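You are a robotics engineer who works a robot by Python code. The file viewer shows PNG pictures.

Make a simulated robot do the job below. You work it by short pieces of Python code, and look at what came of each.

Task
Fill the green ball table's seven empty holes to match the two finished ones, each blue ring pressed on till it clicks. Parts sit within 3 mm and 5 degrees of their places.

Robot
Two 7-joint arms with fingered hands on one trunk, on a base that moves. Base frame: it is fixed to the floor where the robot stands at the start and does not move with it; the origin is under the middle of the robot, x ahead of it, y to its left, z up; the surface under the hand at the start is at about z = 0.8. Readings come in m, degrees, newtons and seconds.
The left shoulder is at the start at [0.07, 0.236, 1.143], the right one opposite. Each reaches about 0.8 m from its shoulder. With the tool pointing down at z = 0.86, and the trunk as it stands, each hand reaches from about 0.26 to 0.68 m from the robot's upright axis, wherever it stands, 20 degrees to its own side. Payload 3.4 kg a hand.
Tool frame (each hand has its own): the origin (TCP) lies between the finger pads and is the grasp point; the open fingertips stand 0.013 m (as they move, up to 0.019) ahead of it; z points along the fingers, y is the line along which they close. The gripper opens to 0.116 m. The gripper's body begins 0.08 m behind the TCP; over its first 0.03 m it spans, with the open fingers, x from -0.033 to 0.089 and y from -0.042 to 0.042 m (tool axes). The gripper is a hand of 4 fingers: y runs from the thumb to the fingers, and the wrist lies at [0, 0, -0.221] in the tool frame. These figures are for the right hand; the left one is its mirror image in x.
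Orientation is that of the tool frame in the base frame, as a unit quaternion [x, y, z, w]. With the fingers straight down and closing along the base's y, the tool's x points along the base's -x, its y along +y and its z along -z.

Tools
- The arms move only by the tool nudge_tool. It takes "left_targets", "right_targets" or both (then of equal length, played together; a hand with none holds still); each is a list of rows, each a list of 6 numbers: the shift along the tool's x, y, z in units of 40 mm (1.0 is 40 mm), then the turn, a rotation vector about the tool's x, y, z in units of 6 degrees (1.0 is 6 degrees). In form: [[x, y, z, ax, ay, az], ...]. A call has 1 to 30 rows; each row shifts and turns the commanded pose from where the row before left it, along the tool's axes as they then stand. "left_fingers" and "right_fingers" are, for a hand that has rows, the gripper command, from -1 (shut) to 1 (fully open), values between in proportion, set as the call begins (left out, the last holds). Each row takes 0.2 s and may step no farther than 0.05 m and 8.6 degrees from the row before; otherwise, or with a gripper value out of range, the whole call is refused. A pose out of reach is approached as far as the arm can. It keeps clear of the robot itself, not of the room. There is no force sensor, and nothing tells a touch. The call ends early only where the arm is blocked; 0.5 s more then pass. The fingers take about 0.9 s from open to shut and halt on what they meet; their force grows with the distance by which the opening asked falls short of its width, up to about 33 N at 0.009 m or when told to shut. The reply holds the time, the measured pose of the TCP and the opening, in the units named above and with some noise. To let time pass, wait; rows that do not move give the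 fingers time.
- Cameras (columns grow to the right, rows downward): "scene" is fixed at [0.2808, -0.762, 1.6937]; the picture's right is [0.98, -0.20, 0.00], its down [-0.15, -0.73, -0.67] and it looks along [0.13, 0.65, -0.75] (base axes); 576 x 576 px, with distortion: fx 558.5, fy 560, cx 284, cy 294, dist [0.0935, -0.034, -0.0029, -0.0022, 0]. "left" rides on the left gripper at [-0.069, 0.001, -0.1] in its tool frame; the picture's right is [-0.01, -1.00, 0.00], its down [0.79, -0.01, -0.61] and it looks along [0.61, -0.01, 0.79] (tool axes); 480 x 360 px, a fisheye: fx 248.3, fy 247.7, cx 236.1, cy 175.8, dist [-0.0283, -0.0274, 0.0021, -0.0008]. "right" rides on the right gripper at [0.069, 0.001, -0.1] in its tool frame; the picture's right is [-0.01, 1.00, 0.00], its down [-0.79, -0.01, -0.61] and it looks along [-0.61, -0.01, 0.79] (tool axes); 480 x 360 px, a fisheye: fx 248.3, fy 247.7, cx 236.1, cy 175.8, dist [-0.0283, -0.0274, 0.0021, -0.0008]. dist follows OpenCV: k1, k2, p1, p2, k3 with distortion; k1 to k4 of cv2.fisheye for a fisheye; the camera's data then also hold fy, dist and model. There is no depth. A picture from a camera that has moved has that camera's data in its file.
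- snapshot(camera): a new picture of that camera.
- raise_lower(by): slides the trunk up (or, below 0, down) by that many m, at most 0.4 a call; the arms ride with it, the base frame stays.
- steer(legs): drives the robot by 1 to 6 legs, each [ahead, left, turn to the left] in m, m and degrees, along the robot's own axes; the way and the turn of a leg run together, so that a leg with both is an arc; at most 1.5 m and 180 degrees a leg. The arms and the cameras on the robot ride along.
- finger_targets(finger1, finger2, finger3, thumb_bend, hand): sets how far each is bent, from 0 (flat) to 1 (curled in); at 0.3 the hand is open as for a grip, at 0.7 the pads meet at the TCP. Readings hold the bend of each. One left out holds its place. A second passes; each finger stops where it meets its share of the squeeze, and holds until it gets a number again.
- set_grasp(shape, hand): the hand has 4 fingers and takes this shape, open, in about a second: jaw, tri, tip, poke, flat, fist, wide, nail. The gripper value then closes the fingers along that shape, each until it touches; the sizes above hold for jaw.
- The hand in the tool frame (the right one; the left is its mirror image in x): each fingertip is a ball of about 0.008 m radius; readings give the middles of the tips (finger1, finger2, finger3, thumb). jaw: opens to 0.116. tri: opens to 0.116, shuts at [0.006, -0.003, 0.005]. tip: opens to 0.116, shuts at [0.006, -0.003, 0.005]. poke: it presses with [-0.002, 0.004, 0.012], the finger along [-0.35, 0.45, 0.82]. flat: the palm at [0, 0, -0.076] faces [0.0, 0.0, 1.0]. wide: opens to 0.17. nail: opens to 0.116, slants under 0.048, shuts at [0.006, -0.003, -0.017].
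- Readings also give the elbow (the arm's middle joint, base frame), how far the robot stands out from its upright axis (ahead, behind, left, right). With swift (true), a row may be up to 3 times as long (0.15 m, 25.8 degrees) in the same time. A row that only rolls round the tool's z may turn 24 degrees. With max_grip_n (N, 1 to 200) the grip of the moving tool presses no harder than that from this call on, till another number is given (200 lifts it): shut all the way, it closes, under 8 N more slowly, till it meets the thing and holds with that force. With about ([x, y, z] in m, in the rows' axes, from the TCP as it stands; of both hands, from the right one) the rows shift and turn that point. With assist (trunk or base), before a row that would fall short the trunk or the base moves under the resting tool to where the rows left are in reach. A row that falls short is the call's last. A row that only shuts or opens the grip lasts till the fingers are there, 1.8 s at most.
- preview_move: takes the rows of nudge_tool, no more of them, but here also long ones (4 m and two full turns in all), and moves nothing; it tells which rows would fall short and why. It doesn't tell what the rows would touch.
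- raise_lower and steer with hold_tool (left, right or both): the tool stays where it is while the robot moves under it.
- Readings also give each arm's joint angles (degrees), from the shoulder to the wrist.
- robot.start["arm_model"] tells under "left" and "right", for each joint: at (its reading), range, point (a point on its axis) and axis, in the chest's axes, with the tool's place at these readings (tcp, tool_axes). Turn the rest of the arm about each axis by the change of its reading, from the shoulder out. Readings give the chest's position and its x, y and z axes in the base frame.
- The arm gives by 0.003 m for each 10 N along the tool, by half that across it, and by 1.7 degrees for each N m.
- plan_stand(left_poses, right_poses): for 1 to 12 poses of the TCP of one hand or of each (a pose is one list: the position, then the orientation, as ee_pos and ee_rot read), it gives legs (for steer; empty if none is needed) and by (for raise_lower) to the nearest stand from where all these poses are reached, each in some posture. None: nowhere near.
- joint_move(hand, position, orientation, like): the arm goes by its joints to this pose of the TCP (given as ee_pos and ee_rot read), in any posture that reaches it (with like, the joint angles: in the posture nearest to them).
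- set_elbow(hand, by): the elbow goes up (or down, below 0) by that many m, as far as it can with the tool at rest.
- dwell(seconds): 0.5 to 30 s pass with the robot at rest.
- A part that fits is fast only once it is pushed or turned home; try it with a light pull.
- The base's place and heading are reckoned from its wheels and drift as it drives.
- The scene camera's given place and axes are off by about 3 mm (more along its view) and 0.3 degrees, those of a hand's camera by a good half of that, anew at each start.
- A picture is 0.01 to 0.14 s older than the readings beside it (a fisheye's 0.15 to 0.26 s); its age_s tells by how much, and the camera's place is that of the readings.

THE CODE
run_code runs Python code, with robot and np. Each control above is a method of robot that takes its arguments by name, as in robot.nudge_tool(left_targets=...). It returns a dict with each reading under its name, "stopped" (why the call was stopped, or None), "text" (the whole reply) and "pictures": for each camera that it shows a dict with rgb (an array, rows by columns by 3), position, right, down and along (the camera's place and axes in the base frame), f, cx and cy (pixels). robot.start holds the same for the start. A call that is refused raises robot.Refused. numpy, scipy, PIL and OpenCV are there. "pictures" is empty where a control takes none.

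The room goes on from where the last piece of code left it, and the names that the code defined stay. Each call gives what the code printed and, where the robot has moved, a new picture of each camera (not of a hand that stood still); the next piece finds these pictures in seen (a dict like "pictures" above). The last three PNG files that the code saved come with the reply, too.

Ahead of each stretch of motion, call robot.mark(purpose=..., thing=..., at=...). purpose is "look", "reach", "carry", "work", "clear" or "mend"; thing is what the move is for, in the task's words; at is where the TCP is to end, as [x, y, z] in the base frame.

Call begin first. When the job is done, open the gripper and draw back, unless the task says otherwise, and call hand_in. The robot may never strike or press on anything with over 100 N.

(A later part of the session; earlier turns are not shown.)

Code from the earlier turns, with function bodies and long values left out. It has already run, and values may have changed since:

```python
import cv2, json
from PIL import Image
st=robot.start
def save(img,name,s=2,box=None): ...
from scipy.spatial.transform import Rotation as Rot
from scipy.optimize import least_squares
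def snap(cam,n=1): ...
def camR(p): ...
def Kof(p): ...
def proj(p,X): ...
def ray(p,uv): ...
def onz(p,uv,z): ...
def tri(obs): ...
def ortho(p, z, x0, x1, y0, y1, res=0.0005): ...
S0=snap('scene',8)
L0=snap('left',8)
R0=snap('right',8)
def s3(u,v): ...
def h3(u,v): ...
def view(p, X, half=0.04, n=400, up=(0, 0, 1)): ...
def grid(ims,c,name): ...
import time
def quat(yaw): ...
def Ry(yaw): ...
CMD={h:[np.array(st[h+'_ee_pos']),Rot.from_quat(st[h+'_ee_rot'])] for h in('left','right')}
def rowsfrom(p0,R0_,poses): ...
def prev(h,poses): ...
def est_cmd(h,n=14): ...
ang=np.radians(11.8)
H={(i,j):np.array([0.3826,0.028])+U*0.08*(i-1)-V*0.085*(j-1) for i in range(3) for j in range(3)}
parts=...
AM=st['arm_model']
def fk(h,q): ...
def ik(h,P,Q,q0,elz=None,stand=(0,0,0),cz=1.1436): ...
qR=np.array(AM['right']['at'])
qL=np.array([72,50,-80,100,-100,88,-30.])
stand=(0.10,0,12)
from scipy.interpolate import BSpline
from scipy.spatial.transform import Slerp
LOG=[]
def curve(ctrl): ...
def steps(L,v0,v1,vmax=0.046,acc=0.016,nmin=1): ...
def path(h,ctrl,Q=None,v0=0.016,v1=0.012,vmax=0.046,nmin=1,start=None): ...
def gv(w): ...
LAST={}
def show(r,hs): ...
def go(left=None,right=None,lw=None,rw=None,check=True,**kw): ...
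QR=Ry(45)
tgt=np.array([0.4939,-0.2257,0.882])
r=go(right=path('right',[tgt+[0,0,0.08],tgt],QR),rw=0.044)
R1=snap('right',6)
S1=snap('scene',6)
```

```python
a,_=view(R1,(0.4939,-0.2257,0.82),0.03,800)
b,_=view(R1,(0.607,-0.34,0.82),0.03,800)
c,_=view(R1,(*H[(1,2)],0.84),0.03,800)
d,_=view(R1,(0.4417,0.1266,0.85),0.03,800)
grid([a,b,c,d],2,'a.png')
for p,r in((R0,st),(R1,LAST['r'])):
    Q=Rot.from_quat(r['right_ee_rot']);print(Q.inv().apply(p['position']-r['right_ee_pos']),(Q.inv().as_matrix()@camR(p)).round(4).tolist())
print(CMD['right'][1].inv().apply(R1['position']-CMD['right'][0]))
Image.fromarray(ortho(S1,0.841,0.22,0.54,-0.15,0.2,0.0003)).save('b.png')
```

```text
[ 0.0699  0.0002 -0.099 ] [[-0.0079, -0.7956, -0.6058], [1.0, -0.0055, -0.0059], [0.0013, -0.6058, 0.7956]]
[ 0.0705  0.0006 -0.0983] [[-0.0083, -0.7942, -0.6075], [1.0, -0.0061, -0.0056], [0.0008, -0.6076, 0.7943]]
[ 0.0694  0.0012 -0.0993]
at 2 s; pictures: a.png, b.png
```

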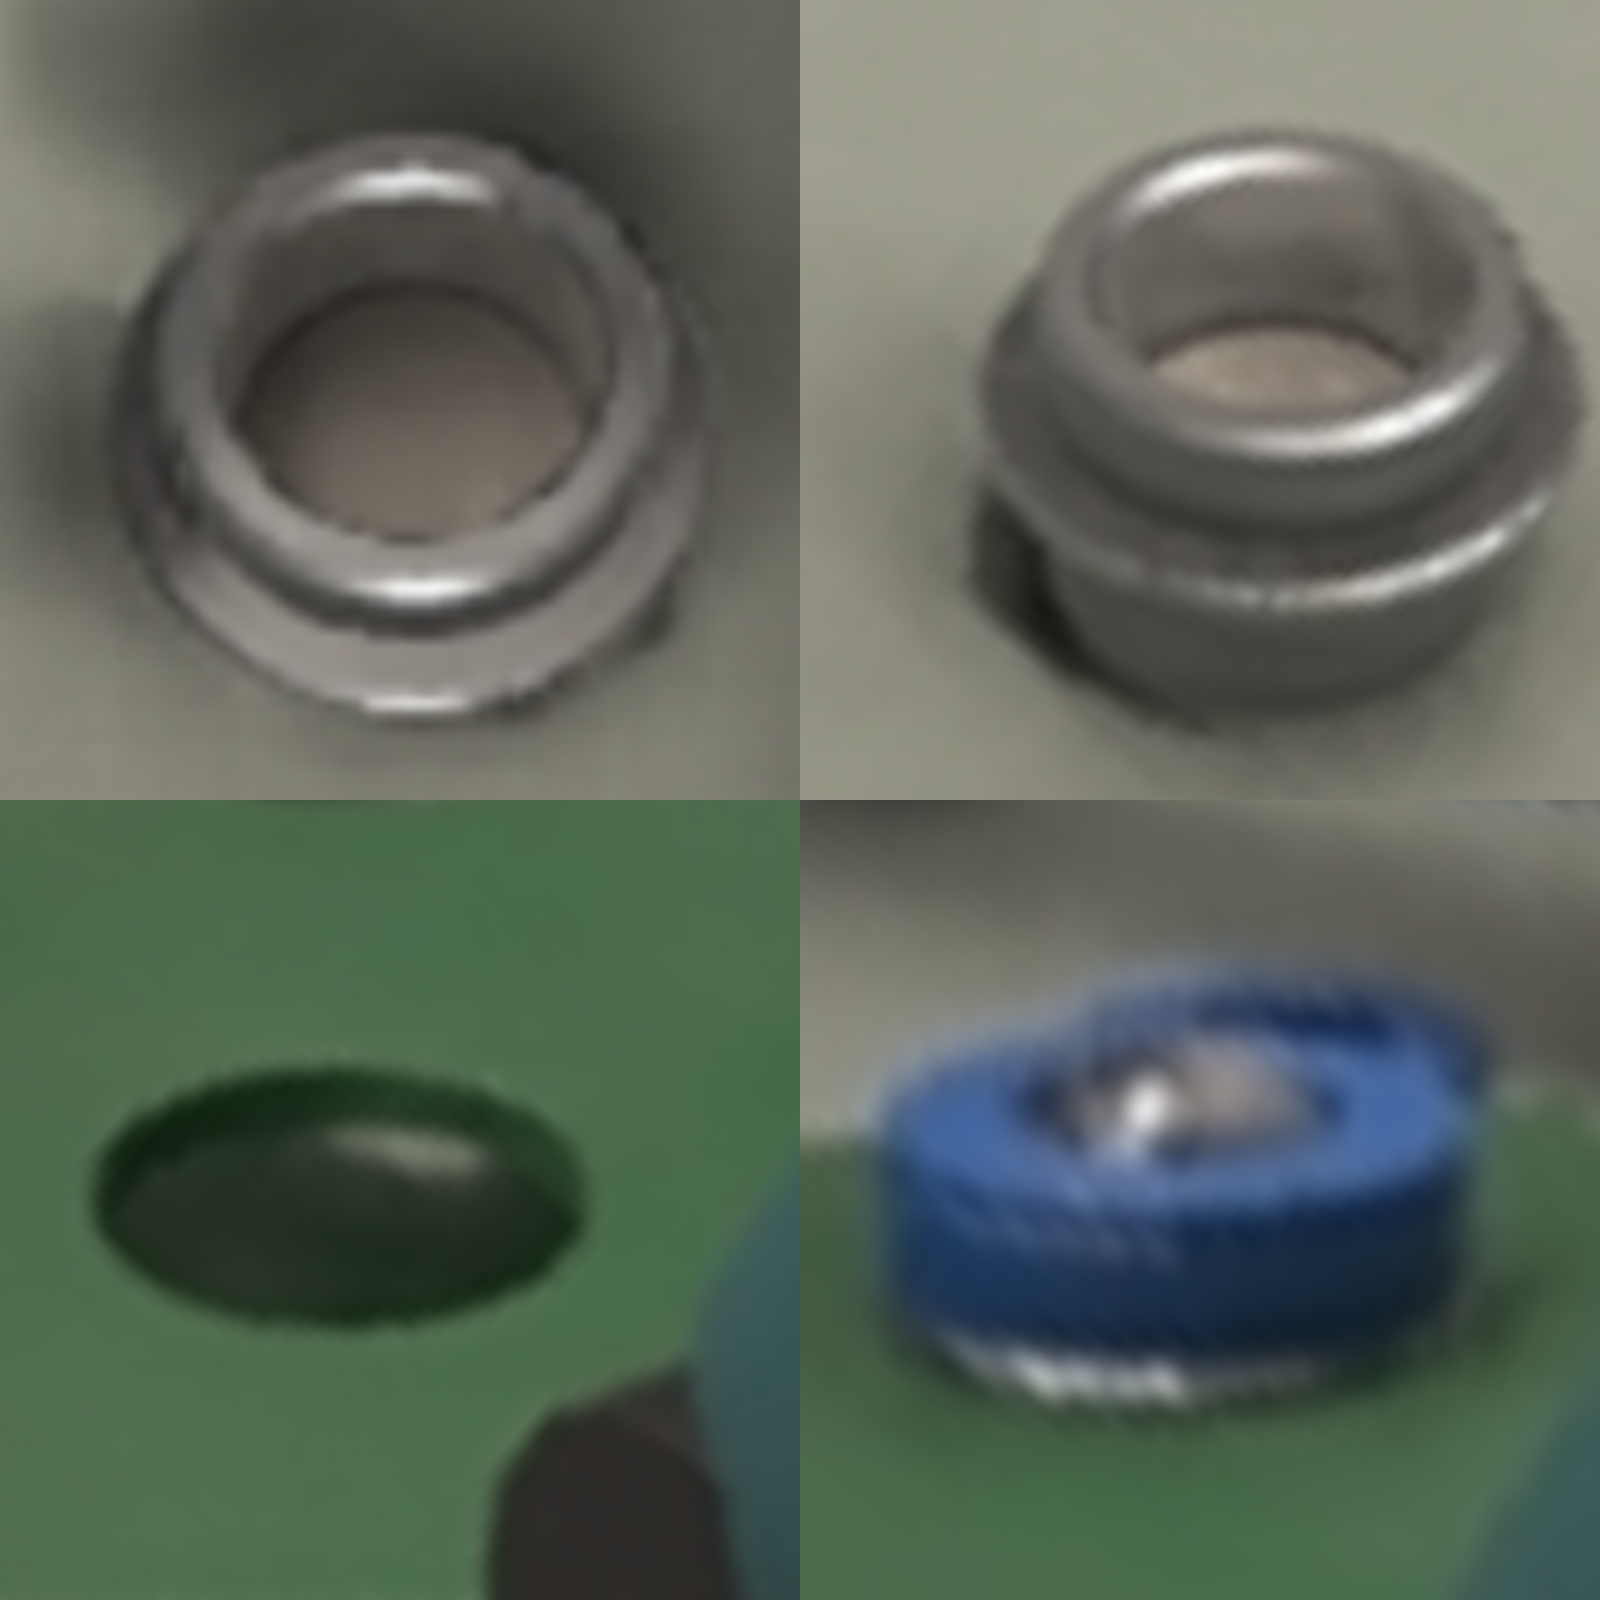

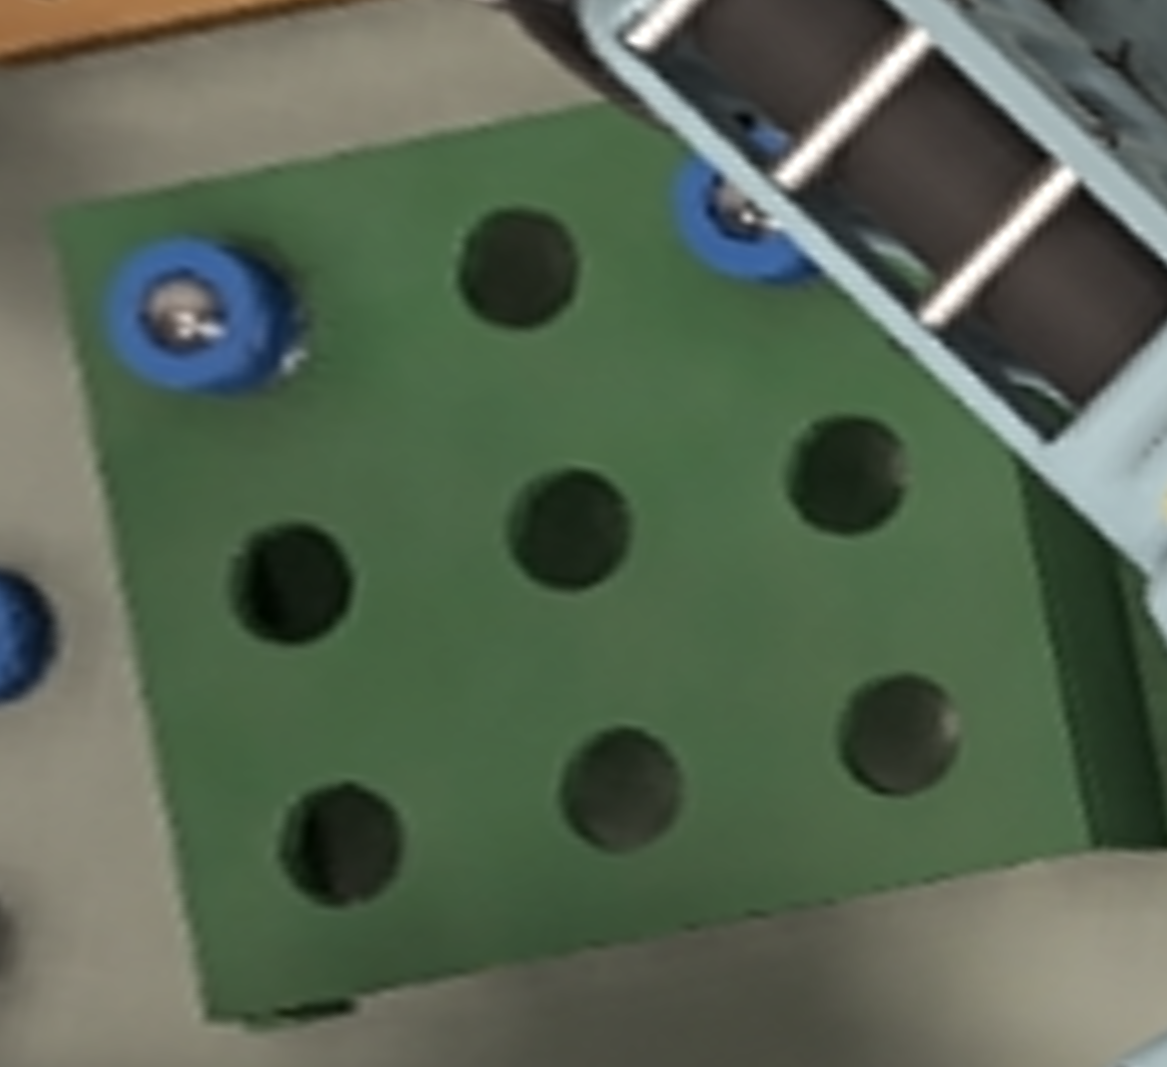

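```python
from scipy.ndimage import map_coordinates, gaussian_filter1d
def corr(p,d):
    q=dict(p);R=camR(p);q['position']=p['position']+R@d[:3];R=R@Rot.from_rotvec(d[3:]).as_matrix()
    q['right'],q['down'],q['along']=R.T;return q
def feat(p,kind):
    key='F'+kind
    if key not in p:
        f=p['rgbf'] if 'rgbf' in p else p['rgb'].astype(np.float32)
        p[key]=dict(blue=lambda:f[...,2]-.5*(f[...,0]+f[...,1]),lum=lambda:f.mean(2),B=lambda:f[...,2],G=lambda:f[...,1],R=lambda:f[...,0],
           red=lambda:(.5*(f[...,0]+f[...,2])-f[...,1])*3,green=lambda:f[...,1]-.5*(f[...,0]+f[...,2]),teal=lambda:.5*(f[...,1]+f[...,2])-f[...,0],rgb=lambda:f)[kind]()
    return p[key]
def findedge(p,uv,n,kind,pol,sr=2.5,thr=3):
    # pol=+1: feature grows along n (outward)
    t=np.arange(-sr-1.5,sr+1.51,0.25);F=feat(p,kind);X=uv[:,0,None]+n[:,0,None]*t;Y=uv[:,1,None]+n[:,1,None]*t
    def smp(F):
        v=cv2.remap(np.ascontiguousarray(F,dtype=np.float32),X.astype(np.float32),Y.astype(np.float32),cv2.INTER_CUBIC);return gaussian_filter1d(v,2,axis=1,order=1,mode='nearest')*4
    g=np.linalg.norm(smp(F),axis=2)/1.7 if kind=='rgb' else smp(F)*pol
    w=g*np.exp(-.5*(t/(sr*0.8))**2);w[:,np.abs(t)>sr]=-1e9
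    pk=np.zeros_like(g,bool);pk[:,1:-1]=(g[:,1:-1]>=g[:,:-2])&(g[:,1:-1]>=g[:,2:]);w[~pk]=-1e9
    i=np.clip(w.argmax(1),1,len(t)-2);k=np.arange(len(uv));a,b,c=g[k,i-1],g[k,i],g[k,i+1]
    off=t[i]+0.25*np.clip(.5*(a-c)/np.minimum(a-2*b+c,-1e-6),-1,1)
    Hh,W=F.shape[:2];ok=(w.max(1)>0)&(b>thr)&(uv[:,0]>4)&(uv[:,0]<W-5)&(uv[:,1]>4)&(uv[:,1]<Hh-5)
    if p['model']=='fisheye': ok&=np.hypot(uv[:,0]-p['cx'],uv[:,1]-p['cy'])<240
    return uv+n*off[:,None],ok
def circ(c,r,z,a): return np.c_[c[0]+r*np.cos(a),c[1]+r*np.sin(a),np.full(len(a),z)]
def sph(p,c,r,a):
    d=np.array(c)-p['position'];D=np.linalg.norm(d);d=d/D;e1=np.cross(d,[0,0,1.]);e1/=np.linalg.norm(e1);e2=np.cross(d,e1)
    return np.array(c)-d*r*r/D+r*np.sqrt(1-(r/D)**2)*(np.cos(a)[:,None]*e1+np.sin(a)[:,None]*e2)
def normals(p,fn,a):
    uv=proj(p,fn(a));t=proj(p,fn(a+1e-3))-uv;t/=np.linalg.norm(t,axis=1,keepdims=True);n=np.c_[t[:,1],-t[:,0]]
    cen=proj(p,fn(np.linspace(0,2*np.pi,8,endpoint=False))).mean(0);n*=np.sign(((uv-cen)*n).sum(1))[:,None];return uv,n
def fingermask(p):
    # dark teal / grey finger area is masked by projecting rough capsules
    return None
DIM=dict(zb=0.801,zp=0.841,rh=0.01825,Rr=0.0222,hr=0.013,ra=0.012,rf=0.0225,hf=0.019,rc=0.0175,hc=0.030,ri=0.0135,hfl=0.012,rb=0.0125,rbody=0.0175)
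def draw(p,X,curves,half=0.03,n=600,pts=None):
    im,f=view(p,X,half,n);im=im.copy()
    for c in curves:
        for u in f(c): cv2.circle(im,(int(round(u[0])),int(round(u[1]))),1,(255,0,0),-1)
    if pts is not None:
        for u in f(p['position']+ray(p,pts)): cv2.circle(im,(int(round(u[0])),int(round(u[1]))),2,(255,255,0),-1)
    return im
A=np.linspace(0,2*np.pi,72,endpoint=False)
def cupcurves(c,zb,D=DIM): return [circ(c,D['rf'],zb+D['hf'],A),circ(c,D['rc'],zb+D['hf'],A),circ(c,D['rc'],zb+D['hc'],A),circ(c,D['ri'],zb+D['hc'],A),circ(c,D['ri'],zb+D['hfl'],A),circ(c,D['rbody'],zb,A)]
grid([draw(R1,(0.4939,-0.2257,0.82),cupcurves((0.4945,-0.2265),0.801),n=750),draw(R1,(0.609,-0.344,0.82),cupcurves((0.609,-0.345),0.801),n=750),
 draw(R0,(0.4939,-0.2257,0.82),cupcurves((0.4945,-0.2265),0.801),n=750),draw(S0,(0.609,-0.344,0.82),cupcurves((0.609,-0.345),0.801),n=750)],2,'a.png')
```

```text
at 2 s; pictures: a.png
```

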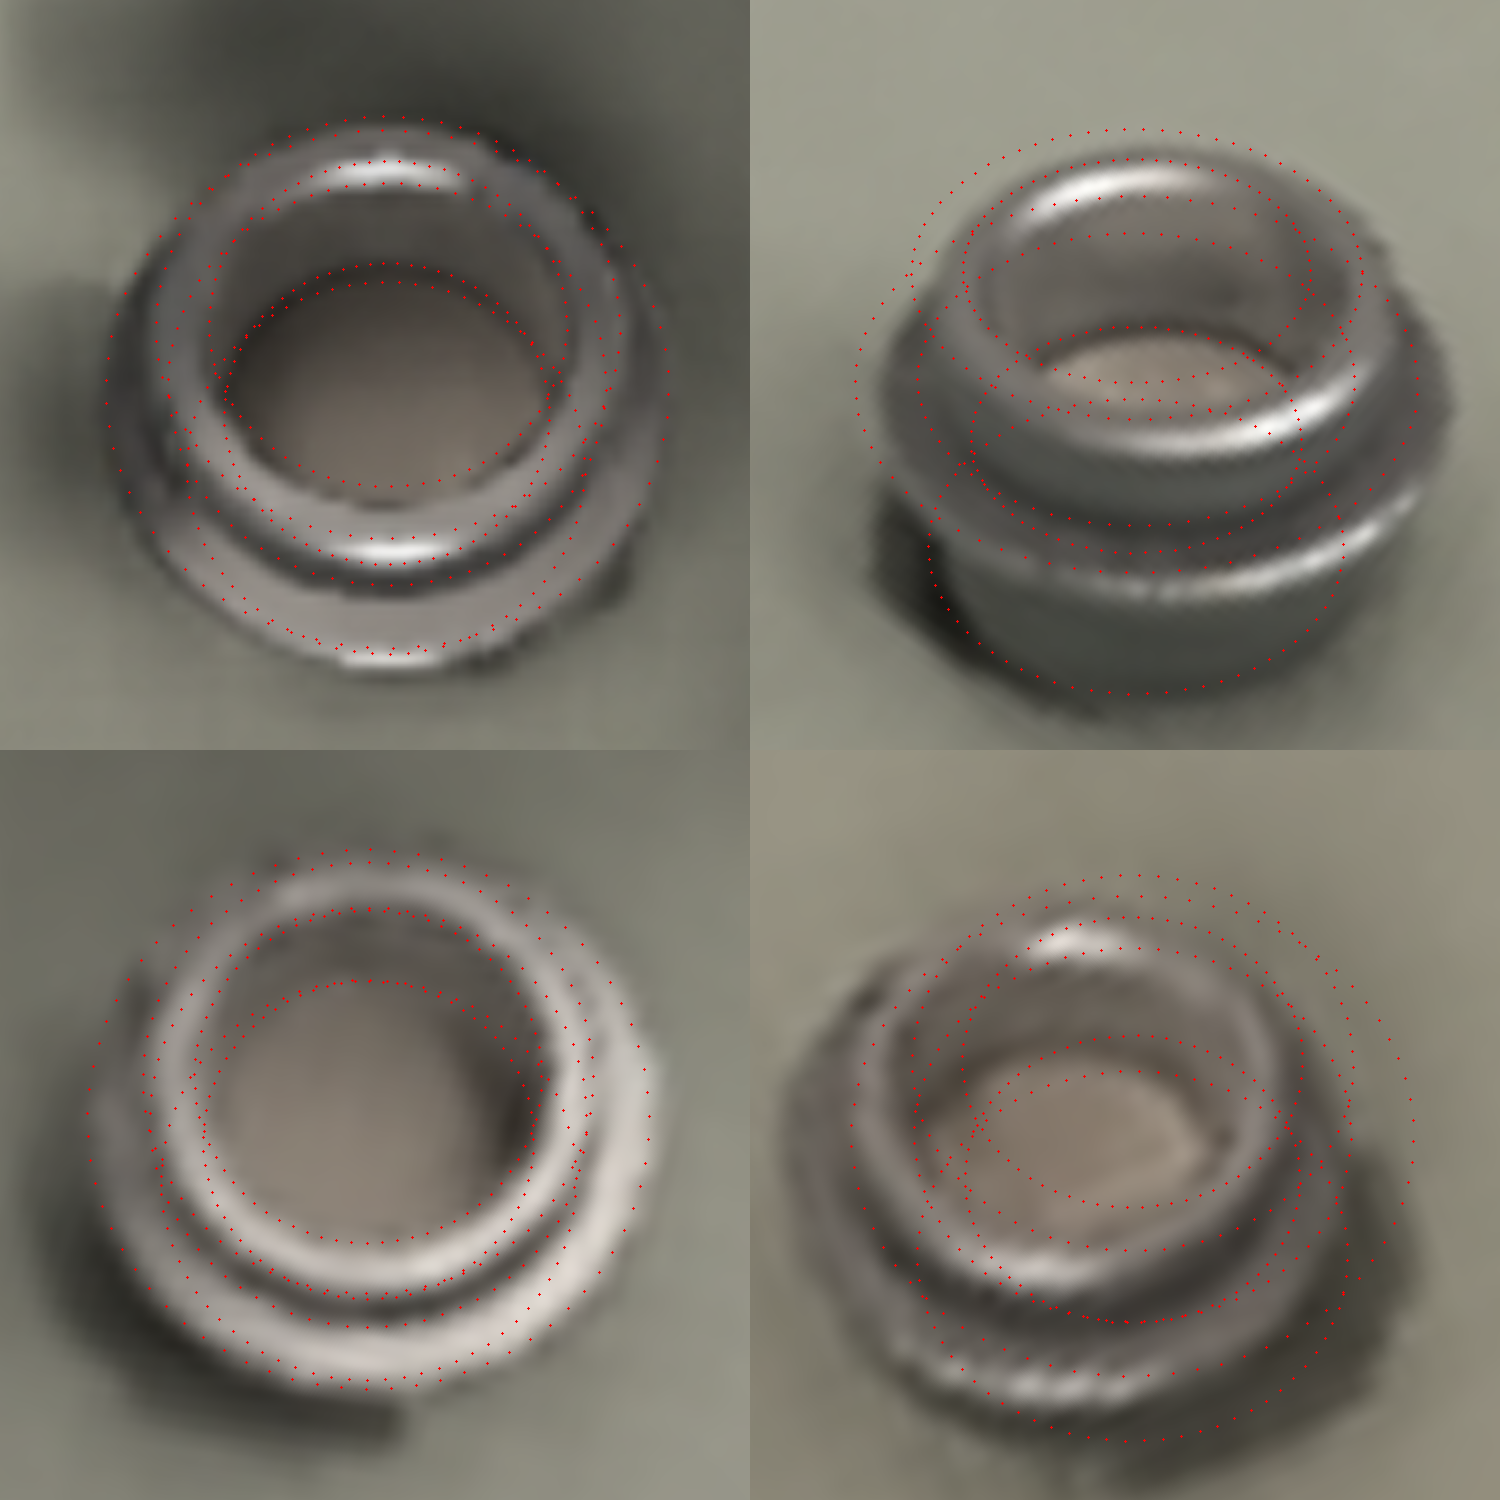

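```python
PAR={};PRI={}
def setp(k,v,s): PAR[k]=np.atleast_1d(np.array(v,float)).copy();PRI[k]=(PAR[k].copy(),np.broadcast_to(np.array(s,float),PAR[k].shape).copy())
dg=np.pi/180
setp('scene',np.zeros(6),[.003,.003,.005,.3*dg,.3*dg,.3*dg]);
for h in('left','right'): setp(h,np.zeros(6),[.0017,.0017,.0028,.17*dg,.17*dg,.17*dg])
for k,v in DIM.items(): setp(k,v,0.003)
setp('plate',[0.3826,0.028,ang],[.01,.01,.05]);setp('pitch',[0.08,0.085],0.002)
for k,xy in dict(ringA=(0.3533,0.2446),ringB=(0.4513,0.2932),ringC=(0.4945,0.474),ringD=(0.2992,0.4467),ringF=(0.6114,-0.1818),ringG=(0.7564,-0.1131),ringE=onz(S0,s3(154,149),0.816)[0,:2]).items(): setp(k,xy,0.02)
def hole(i,j,P=None):
    P=PAR if P is None else P
    x,y,a=P['plate'];u=P['pitch'][0]*(i-1);v=-P['pitch'][1]*(j-1);return np.array([x+u*np.cos(a)-v*np.sin(a),y+u*np.sin(a)+v*np.cos(a)])
setp('hd',0.016,0.004) # top of a finished ring over the plate
VIEWS={}
def addview(name,p,cam,objs,sig=(0.0003,0.04)):
    VIEWS[name]=dict(p=p,cam=cam,objs=objs)
    if cam!='scene': setp('v'+name,np.zeros(6),[sig[0]]*3+[sig[1]*dg]*3)
def vcam(name,P=None):
    P=PAR if P is None else P;v=VIEWS[name];d=P[v['cam']].copy()
    if 'v'+name in P:d=d+P['v'+name]
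    return corr(v['p'],d)
def arc(p,c,mid,half,n):
    a0=np.arctan2(p['position'][1]-c[1],p['position'][0]-c[0]);return a0+np.radians(mid+np.linspace(-half,half,n))
def curves(o,p):
    # list of (fn(P,cam,a), angles, feature, polarity)
    g=lambda P,k:P[k][0]
    if isinstance(o,tuple) and o[0]=='hole':
        return [(lambda P,q,a:circ(hole(o[1],o[2],P),g(P,'rh'),g(P,'zp'),a),np.linspace(0,2*np.pi,28,endpoint=False),'rgb',1)]
    if (isinstance(o,tuple) and o[0]=='done') or (isinstance(o,str) and o.startswith('ring')):
        if isinstance(o,tuple): C=lambda P:hole(o[1],o[2],P);Z=lambda P:g(P,'zp')+g(P,'hd')
        else: C=lambda P:P[o];Z=lambda P:g(P,'zb')+g(P,'hr')
        c=C(PAR)
        L=[(lambda P,q,a:circ(C(P),g(P,'Rr'),Z(P),a),arc(p,c,180,90,16),'blue',-1),(lambda P,q,a:circ(C(P),g(P,'ra'),Z(P),a),arc(p,c,0,80,10),'blue',1)]
        if isinstance(o,str):L.append((lambda P,q,a:circ(C(P),g(P,'Rr'),g(P,'zb'),a),arc(p,c,0,75,14),'blue',-1))
        return L
    return EXTRA(o,p)
def collect(names,sr):
    OB=[]
    for nm in names:
        q=vcam(nm);p=VIEWS[nm]['p']
        for o in VIEWS[nm]['objs']:
            for fn,a,kind,pol in curves(o,q):
                uv,n=normals(q,lambda a:fn(PAR,q,a),a);m,ok=findedge(p,uv,n,kind,pol,sr)
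                if ok.sum()>1:OB.append((nm,o,fn,a[ok],m[ok],n[ok]))
    return OB
def solve(OB,free,sig=0.3):
    ks=[k for k in free];sz=[len(PAR[k]) for k in ks];x0=np.concatenate([PAR[k] for k in ks]);sc=np.concatenate([np.minimum(PRI[k][1],0.002) for k in ks])
    def un(x):
        P=dict(PAR);x=x0+x*sc;i=0
        for k,s in zip(ks,sz):P[k]=x[i:i+s];i+=s
        return P
    nms=set(o[0] for o in OB)
    def res(P):
        C={nm:vcam(nm,P) for nm in nms};return [((proj(C[nm],fn(P,C[nm],a))-m)*n).sum(1) for nm,o,fn,a,m,n in OB]
    def f(x):
        P=un(x);e=np.concatenate(res(P))/sig;e=np.sign(e)*np.sqrt(np.log1p(e*e)+1e-12)*0.6
        return np.r_[e,np.concatenate([(P[k]-PRI[k][0])/PRI[k][1] for k in ks])]
    o=least_squares(f,np.zeros(len(x0)),diff_step=None,max_nfev=15);P=un(o.x)
    for k in ks:PAR[k]=P[k]
    sd=np.sqrt(np.diag(np.linalg.inv(o.jac.T@o.jac)))*sc;SD={};i=0
    for k,s in zip(ks,sz):SD[k]=sd[i:i+s];i+=s
    return res(PAR),SD
HO=lambda *a:[('hole',x//10,x%10) for x in a]
addview('S0',S0,'scene',['ringA','ringB','ringC','ringD','ringE','ringF','ringG'])
addview('S1',S1,'scene',HO(0,1,2,10,11,12,21)+[('done',2,0)])
addview('L0',L0,'left',HO(0,2,10,11,12,21)+[('done',2,0),('done',2,2),'ringA','ringB','ringC','ringD'])
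addview('R0',R0,'right',HO(21)+[('done',2,0),('done',2,2),'ringF','ringG','ringB'])
addview('R1',R1,'right',HO(2,12,11,10)+[('done',2,0),'ringF','ringG'])
free=['scene','left','right','zb','zp','rh','Rr','hr','ra','hd','plate','pitch']+['ring'+c for c in 'ABCDEFG']+['vL0','vR0','vR1']
t=time.time()
for sr in(3,2,1.5):
    OB=collect(VIEWS,sr);rs,SD=solve(OB,free);print(sr,np.median(np.abs(np.concatenate(rs))),time.time()-t)
for k in free:print(k,(PAR[k]*1000).round(1),(SD[k]*1000).round(2))
for ob,e in zip(OB,rs):
    if np.median(np.abs(e))>0.25:print(ob[0],ob[1],len(e),np.median(e).round(2),np.median(np.abs(e)).round(2))
```

```text
3 0.15471373127855464 7.503947734832764
2 0.13515038417846084 12.383629560470581
1.5 0.13328605001419414 17.220510959625244
scene [ 1.1 -2.5 -5.8 -4.  -0.1 -6.7] [1.81 1.72 2.24 1.29 1.56 1.5 ]
left [-0.5 -0.1  1.2 -0.6  0.4  1.1] [1.21 1.19 1.33 2.05 1.69 1.61]
right [-1.1  0.1  1.9 -2.2 -2.4  0.8] [0.76 0.95 1.12 1.35 1.54 1.6 ]
zb [801.8] [1.36]
zp [839.6] [1.28]
rh [18.3] [0.07]
Rr [21.7] [0.1]
hr [11.6] [0.3]
ra [11.8] [0.11]
hd [17.3] [0.26]
plate [381.3  26.9 200.5] [0.96 0.87 1.89]
pitch [80.  84.9] [0.2 0.2]
ringA [351.  244.6] [1.21 1.21]
ringB [452.  294.1] [1.2  1.26]
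ringC [493.6 477. ] [1.43 1.7 ]
ringD [296.1 448.5] [1.53 1.7 ]
ringE [182.7 454.4] [1.68 1.88]
ringF [ 613.4 -184. ] [0.71 0.7 ]
ringG [ 757.7 -115.8] [0.87 0.8 ]
vL0 [-0.  -0.   0.  -0.   0.   0.1] [0.3  0.3  0.3  0.69 0.68 0.68]
vR0 [-0.  -0.1  0.1  0.2 -0.3  0.4] [0.29 0.29 0.28 0.67 0.67 0.65]
vR1 [ 0.   0.1 -0.1 -0.3  0.2 -0.3] [0.29 0.29 0.28 0.66 0.66 0.64]
S0 ringA 11 0.41 0.41
L0 ('hole', 1, 2) 28 0.31 0.31
L0 ringC 13 0.45 0.45
L0 ringD 14 0.87 0.87
R0 ringF 14 0.48 0.48
R1 ('done', 2, 0) 10 -0.06 0.37
R1 ringF 6 -0.27 0.27
R1 ringF 6 -0.16 0.25
at 2 s; pictures: none, as the robot has not moved
```

```python
Sc=vcam('S0')
for k,uv in dict(cupA=(252,273),cupB=(355,187),cupC=(717,741),cupD=(958,881),cupE=(564,851),cupF=(612,994),cupG=(646,135)).items():
    setp(k,onz(Sc,s3(*uv),0.8315)[0,:2],0.02);print(k,PAR[k])
setp('rc2',0.0172,0.002);setp('hf2',0.0175,0.003);setp('hc2',0.0285,0.003);setp('hc',0.029,0.003);setp('hf',0.018,0.003);setp('hfl',0.011,0.003)
def cupmodel(C,Z,p,c):
    g=lambda P,k:P[k][0];d=p['position']-np.r_[c,0.82];inc=np.degrees(np.arctan2(np.hypot(d[0],d[1]),d[2]))
    L=[(lambda P,q,a:circ(C(P),g(P,'ri'),Z(P)+g(P,'hc'),a),arc(p,c,0,70,12),'lum',1),
       (lambda P,q,a:circ(C(P),g(P,'rc'),Z(P)+g(P,'hf'),a),arc(p,c,0,50,10),'lum',1),
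       (lambda P,q,a:circ(C(P),g(P,'rf'),Z(P)+g(P,'hf2'),a),arc(p,c,0,115,26),'red',-1)]
    if inc>28: L.append((lambda P,q,a:circ(C(P),g(P,'rc2'),Z(P)+g(P,'hc2'),a),arc(p,c,180,45,10),'red',-1))
    return L
def EXTRA(o,p):
    if isinstance(o,str) and o.startswith('cup'): return cupmodel(lambda P:P[o],lambda P:P['zb'][0],p,PAR[o])
VIEWS['S0']['objs']+=['cupC','cupD','cupE','cupF'];VIEWS['L0']['objs']+=['cupA','cupB'];VIEWS['R0']['objs']+=['cupC'];VIEWS['R1']['objs']+=['cupC','cupD']
fc=['cup'+c for c in'ABCDEF']+['ri','hc','rc','hf','rf','hf2','rc2','hc2']
for sr in(2.5,1.5):
    OB=[o for o in collect(VIEWS,sr) if isinstance(o[1],str) and o[1].startswith('cup')];rs,SD=solve(OB,fc);print(sr,np.median(np.abs(np.concatenate(rs))))
for k in fc:print(k,(PAR[k]*1000).round(1),(SD[k]*1000).round(2))
def dims(): return {k:PAR[k][0] for k in DIM}
def dcup(nm,o,n=520):
    q=vcam(nm);pts=np.vstack([b[4] for b in OB if b[0]==nm and b[1]==o])
    return draw(q,(*PAR[o],0.82),cupcurves(PAR[o],PAR['zb'][0],dims()),n=n,pts=pts)
grid([dcup(*x) for x in[('R1','cupC'),('R1','cupD'),('R0','cupC'),('S0','cupC'),('S0','cupD'),('L0','cupB')]],3,'a.png')
```

```text
cupA [0.2522 0.2575]
cupB [0.3435 0.3478]
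cupC [ 0.4954 -0.2284]
cupD [ 0.6058 -0.3457]
cupE [ 0.3885 -0.2838]
cupF [ 0.3967 -0.3739]
cupG [0.5939 0.3704]
2.5 0.23220122246122843
1.5 0.2225756546237339
cupA [247.8 259. ] [0.29 0.28]
cupB [342.  352.6] [0.26 0.25]
cupC [ 495.6 -227.6] [0.11 0.1 ]
cupD [ 606.7 -345.9] [0.22 0.16]
cupE [ 387.9 -283.1] [0.28 0.34]
cupF [ 397.2 -373.6] [0.28 0.28]
ri [13.5] [0.16]
hc [26.6] [0.42]
rc [16.7] [0.22]
hf [14.4] [0.52]
rf [22.6] [0.08]
hf2 [18.6] [0.31]
rc2 [18.4] [0.53]
hc2 [28.1] [0.69]
at 2 s; pictures: a.png
```

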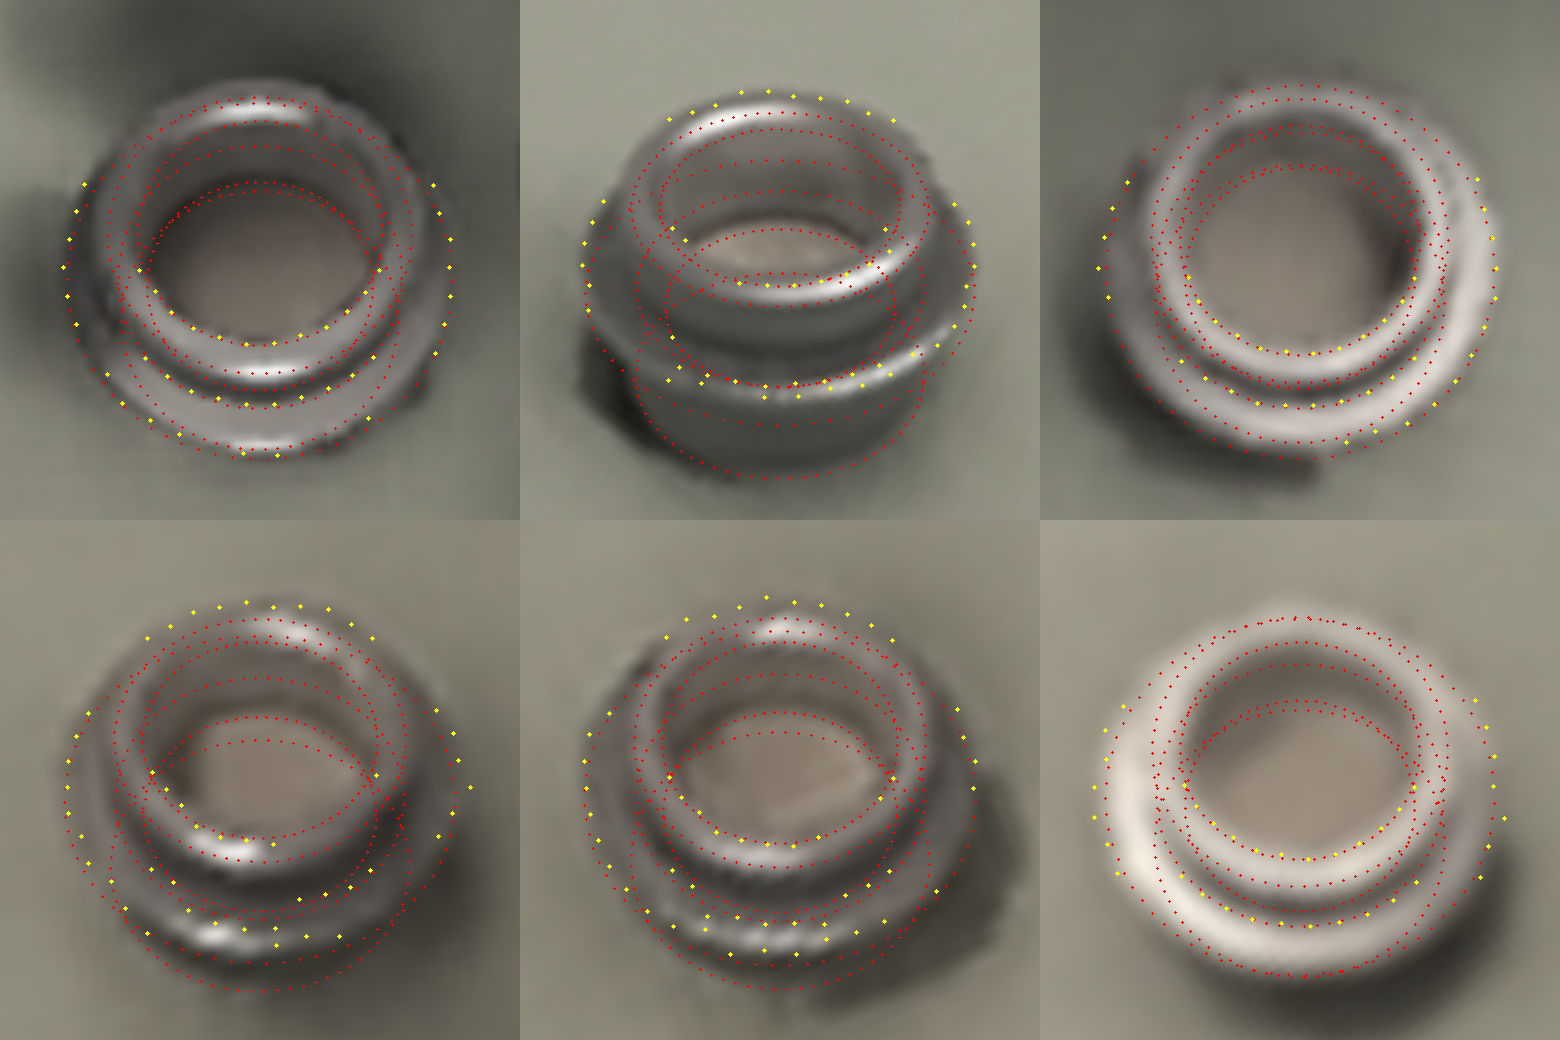

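```python
def mount(h):
    Ms=MOUNT[h];return Rot.from_matrix(np.array([m[0] for m in Ms])).mean().as_matrix(),np.mean([m[1] for m in Ms],0)
MOUNT={'left':[],'right':[]}
def addmount(h,p,r):
    Q=Rot.from_quat(r[h+'_ee_rot']);MOUNT[h].append((Q.inv().as_matrix()@camR(p),Q.inv().apply(p['position']-r[h+'_ee_pos'])))
addmount('right',R0,st);addmount('right',R1,LAST['r']);addmount('left',L0,st);L1=snap('left',1);addmount('left',L1,LAST['r'])
def toolcam(h,p,off=np.zeros(3)):
    # the camera in the tool frame
    M,t=mount(h);q=dict(p);M=M@Rot.from_rotvec(PAR[h][3:]).as_matrix();q['right'],q['down'],q['along']=M.T;q['position']=t+off
    if 'rgbf' in p:
        for k in('teal','rgb'): q['F'+k]=feat(p,k)
    return q
def tipobs(h,p,tips,off,r=0.008,sr=3,al=25):
    q=toolcam(h,p,off);O=[]
    for c in tips:
        a=np.linspace(0,2*np.pi,60,endpoint=False);b=np.array([0,np.sign(c[1])*np.sin(np.radians(al)),-np.cos(np.radians(al))])
        d=(sph(q,c,r,a)-c)/r;a=a[d@b<0.0]
        uv,n=normals(q,lambda a:sph(q,c,r,a),a);m,ok=findedge(q,uv,n,'teal',-1,sr,thr=2);O.append((c,a[ok],m[ok],n[ok]))
    return O
def nomtips(w,z=0.005): return [np.array([sx*0.019,sy*(0.008+w/2),z]) for sx,sy in((1,1),(-1,1),(-1,-1),(1,-1))]
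def fittips(h,p,w,z=0.005,al=25,fr=True):
    x=np.array([0,0,0,8.,0])
    for sr in(4,2,1.5):
        O=tipobs(h,p,nomtips(w+x[4]/1000,z),x[:3]/1000,x[3]/1000,sr,al)
        def f(x):
            q=toolcam(h,p,x[:3]/1000);return np.r_[np.concatenate([((proj(q,sph(q,c,x[3]/1000,a))-m)*n).sum(1) for c,(_,a,m,n) in zip(nomtips(w+x[4]/1000,z),O)]),(x[3]-8)*(0.1 if fr else 20),x[4]*2]
        o=least_squares(f,x,loss='cauchy',f_scale=0.3);x=o.x
    q=toolcam(h,p,x[:3]/1000);im=cv2.resize(p['rgb'],None,fx=4,fy=4,interpolation=cv2.INTER_CUBIC)
    for c,(_,a,m,n) in zip(nomtips(w+x[4]/1000,z),O):
        for u in proj(q,sph(q,c,x[3]/1000,A)): cv2.circle(im,tuple(np.round((u+.5)*4-.5).astype(int).tolist()),1,(255,0,0),-1)
        for u in m: cv2.circle(im,tuple(np.round((u+.5)*4-.5).astype(int).tolist()),1,(255,255,0),-1)
    return x,np.median(np.abs(o.fun)),im
ims=[]
for h,p,w,z,al in[('right',R0,0.116,0.005,10),('right',R1,0.044,0.0045,30),('left',L0,0.116,0.005,10)]:
    for fr in(True,False):
        x,e,im=fittips(h,p,w,z,al,fr);print(h,w,x.round(2),round(e,2),'BA offset',(mount(h)[0]@PAR[h][:3]*1000).round(1),(mount(h)[1]*1000).round(1))
    ims.append(im[400:850,300:1620])
grid(ims,1,'a.png')
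```

```text
right 0.116 [ 0.54 -0.45 -1.17  7.79  2.17] 0.17 BA offset [-1.2 -1.1  1.4] [ 70.2   0.4 -98.7]
right 0.116 [ 0.69 -0.45 -1.09  7.99  2.57] 0.19 BA offset [-1.2 -1.1  1.4] [ 70.2   0.4 -98.7]
right 0.044 [ 0.31 -0.55 -1.01  7.75  0.48] 0.15 BA offset [-1.2 -1.1  1.4] [ 70.2   0.4 -98.7]
right 0.044 [ 0.34 -0.54 -1.01  7.78  0.57] 0.15 BA offset [-1.2 -1.1  1.4] [ 70.2   0.4 -98.7]
left 0.116 [-0.49  0.08  0.49  8.58  0.01] 0.24 BA offset [0.7 0.5 1. ] [-69.9  -1.2 -99.8]
left 0.116 [ 0.08  1.92 -0.32  8.    3.02] 0.3 BA offset [0.7 0.5 1. ] [-69.9  -1.2 -99.8]
at 2 s; pictures: a.png
```

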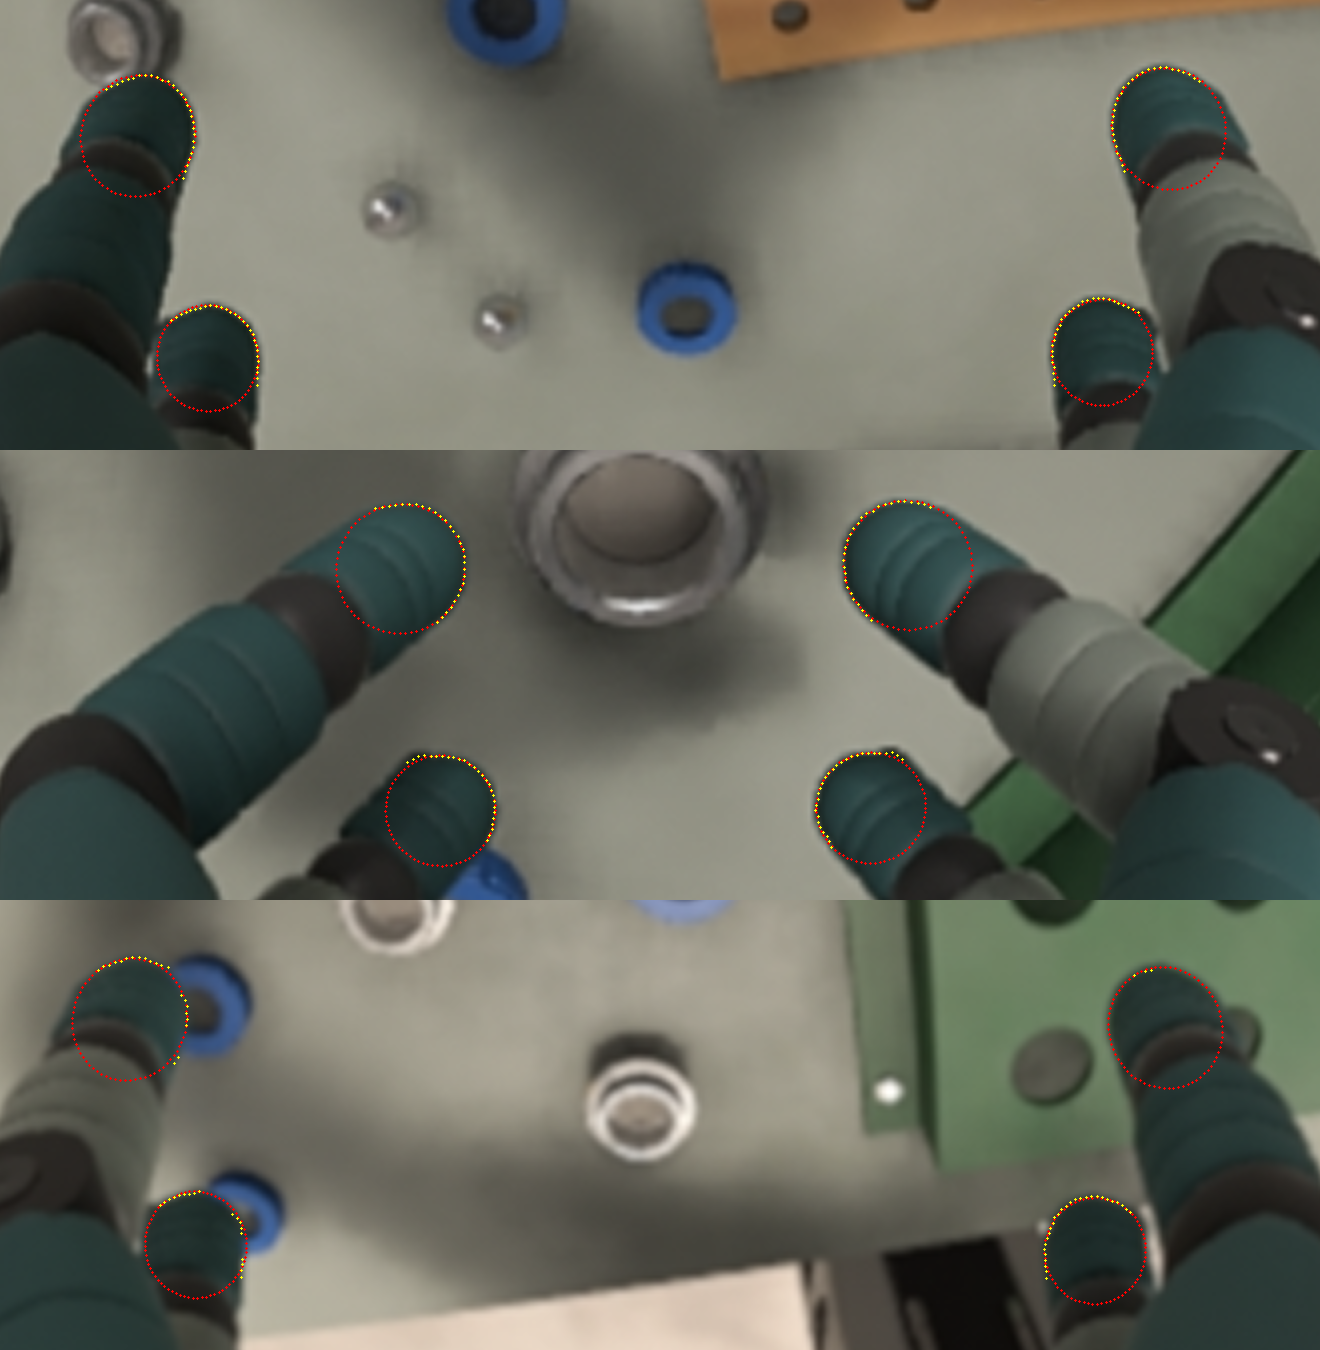

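```python
TCAM={'right':np.array([70.4,-0.15,-99.6])/1000,'left':np.array([-70.2,-1.0,-99.4])/1000}
TGIV={'right':np.array([69.4,0.9,-99.4])/1000,'left':np.array([-69.6,-0.5,-99.7])/1000}
for h in TCAM:
    M=mount(h)[0];d=M.T@(TCAM[h]-TGIV[h]);PRI[h][0][:3]=d;PRI[h][1][:3]=[.0006,.0006,.001] if h=='right' else [.001,.001,.0015]
setp('rc',0.0175,0.0003);setp('hf',0.0192,0.0006)
def cupmodel(C,Z,p,c):
    g=lambda P,k:P[k][0];d=p['position']-np.r_[c,Z(PAR)+0.02];inc=np.degrees(np.arctan2(np.hypot(d[0],d[1]),d[2]))
    L=[(lambda P,q,a:circ(C(P),g(P,'ri'),Z(P)+g(P,'hc'),a),arc(p,c,0,70,12),'lum',1),
       (lambda P,q,a:circ(C(P),g(P,'rf'),Z(P)+g(P,'hf2'),a),arc(p,c,0,115,26),'red',-1)]
    if inc<40 and p['model']=='fisheye': L.append((lambda P,q,a:circ(C(P),g(P,'rc'),Z(P)+g(P,'hf'),a),arc(p,c,0,50,10),'lum',1))
    if inc>28: L.append((lambda P,q,a:circ(C(P),g(P,'rc2'),Z(P)+g(P,'hc2'),a),arc(p,c,180,45,10),'red',-1))
    return L
PAR['hf'][:]=0.0175
t=time.time()
for sr in(1.5,1.2):
    OB=collect(VIEWS,sr);rs,SD=solve(OB,free+fc)
print(time.time()-t)
for k in free+fc:print(k,(PAR[k]*1000).round(1),(SD[k]*1000).round(2))
def tcpseen(h,q):
    M=mount(h)[0]@Rot.from_rotvec(PAR[h][3:]).as_matrix();Rt=camR(q)@M.T;return q['position']-Rt@TCAM[h],Rot.from_matrix(Rt)
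P,Q=tcpseen('right',vcam('R1'));print(P,CMD['right'][0],np.degrees((Q*CMD['right'][1].inv()).as_rotvec()))
grid([dcup(*x) for x in[('R1','cupC'),('R1','cupD'),('R0','cupC')]],3,'a.png')
```

```text
27.91067385673523
scene [ 0.1 -3.5 -6.7 -4.9  0.4 -6.7] [1.58 1.47 1.86 1.19 1.44 1.35]
left [ 0.2 -0.1  1.1 -2.   0.4  1.5] [0.83 0.8  0.89 1.95 1.58 1.49]
right [-1.3 -0.2  0.8 -2.8 -2.8  0.8] [0.47 0.51 0.69 1.18 1.35 1.41]
zb [802.3] [0.86]
zp [840.2] [0.78]
rh [18.3] [0.06]
Rr [21.7] [0.09]
hr [11.7] [0.29]
ra [11.8] [0.11]
hd [17.2] [0.25]
plate [380.8  26.5 200.4] [0.7  0.61 1.75]
pitch [80.  84.8] [0.17 0.17]
ringA [350.6 243.9] [0.95 0.89]
ringB [451.6 293.3] [0.95 0.93]
ringC [493.3 475.9] [1.18 1.33]
ringD [295.8 447.5] [1.25 1.33]
ringE [182.4 453.5] [1.37 1.49]
ringF [ 613.  -184.5] [0.56 0.53]
ringG [ 757.4 -116.2] [0.75 0.66]
vL0 [-0.   0.1  0.  -0.1  0.   0.1] [0.3  0.3  0.3  0.69 0.68 0.68]
vR0 [-0.2  0.   0.2 -0.  -0.4  0.2] [0.28 0.28 0.27 0.66 0.64 0.62]
vR1 [ 0.1  0.1 -0.  -0.1  0.3 -0.1] [0.28 0.28 0.26 0.65 0.63 0.61]
cupA [248.4 258.5] [1.14 0.98]
cupB [342.  351.6] [1.08 1.09]
cupC [ 495.  -228.1] [0.53 0.5 ]
cupD [ 606.1 -346.5] [0.65 0.63]
cupE [ 387.4 -283.1] [0.67 0.69]
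cupF [ 396.6 -374.4] [0.71 0.75]
ri [13.5] [0.18]
hc [26.9] [0.58]
rc [17.7] [0.17]
hf [18.8] [0.52]
rf [22.6] [0.09]
hf2 [18.8] [0.45]
rc2 [18.2] [0.55]
hc2 [28.6] [0.78]
[ 0.4947 -0.2249  0.8808] [ 0.4939 -0.2257  0.882 ] [-0.0212  0.1794 -0.3269]
at 2 s; pictures: a.png
```

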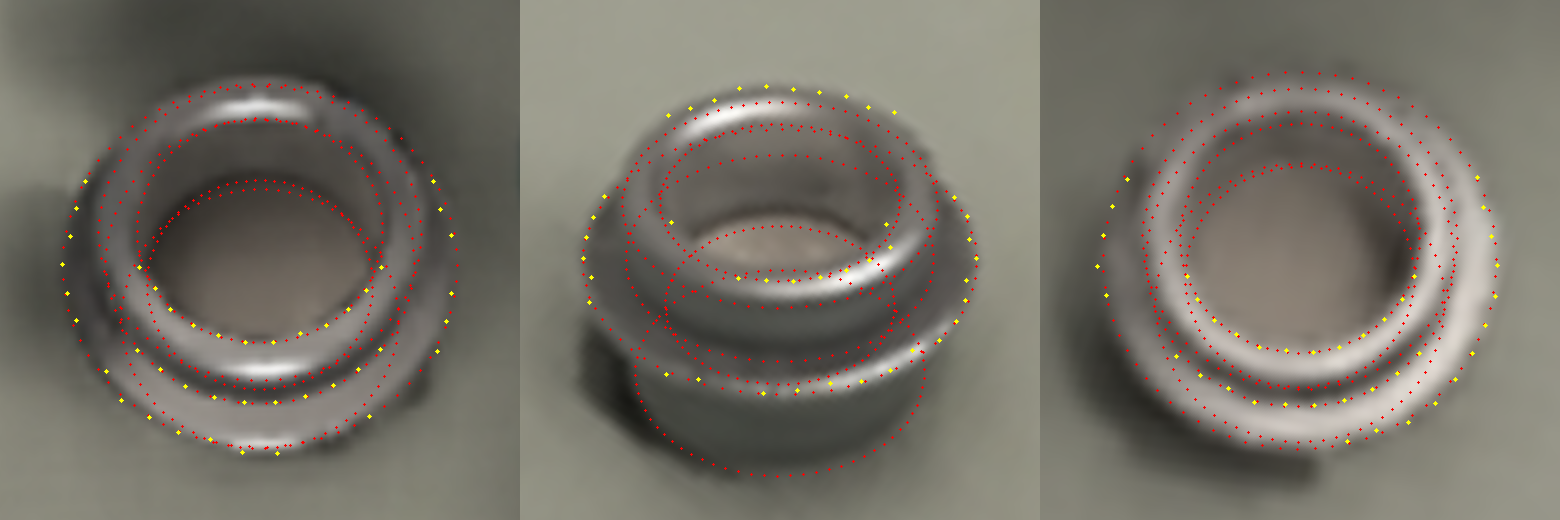

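```python
tgt=np.array([0.4945,-0.2287,0.8268])
robot.mark(purpose='reach',thing='cup',at=tgt.tolist())
r=go(right=path('right',[tgt+[0,0,0.02],tgt],v1=0.008))
R2=snap('right',6);addmount('right',R2,r)
addview('R2',R2,'right',['cupC','cupD','ringF','ringG'])
OB2=collect(['R2'],2);rs,SD=solve(OB2,['vR2']);print(PAR['vR2']*1000,np.median(np.abs(np.concatenate(rs))))
P,Q=tcpseen('right',vcam('R2'));print(P,CMD['right'][0],PAR['cupC'],np.degrees((Q*CMD['right'][1].inv()).as_rotvec()))
print(MOUNT['right'][-1][1],CMD['right'][1].inv().apply(R2['position']-CMD['right'][0]))
OB=OB2
save(R2['rgb'],'a.png',3);grid([dcup('R2','cupC',700),dcup('R2','cupD',700)],2,'b.png')
```

```text
right t 3.7 pos [0.4946, -0.2275, 0.827] err mm [0.1 1.2 0.2] rot [-0.09  0.21 -0.23] w 0.0438 stop None
   tips [[18.0, 30.2, 3.7], [-18.5, 30.7, 4.1], [-19.5, -30.6, 3.7], [19.2, -30.0, 5.0]] q [75.9, 49.4, -87.7, 95.0, -99.9, 82.5, 91.4] chest z 1.1409
[ 0.0194  0.171  -0.6633 -0.8456 -0.1294 -0.0571] 0.532091989842631
[ 0.4958 -0.2283  0.8268] [ 0.4945 -0.2287  0.8268] [ 0.495  -0.2281] [-0.0245  0.1952 -0.3151]
[ 0.0702 -0.0003 -0.0994] [ 0.0689  0.0006 -0.0999]
at 4 s; pictures: scene, right, a.png, b.png
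```

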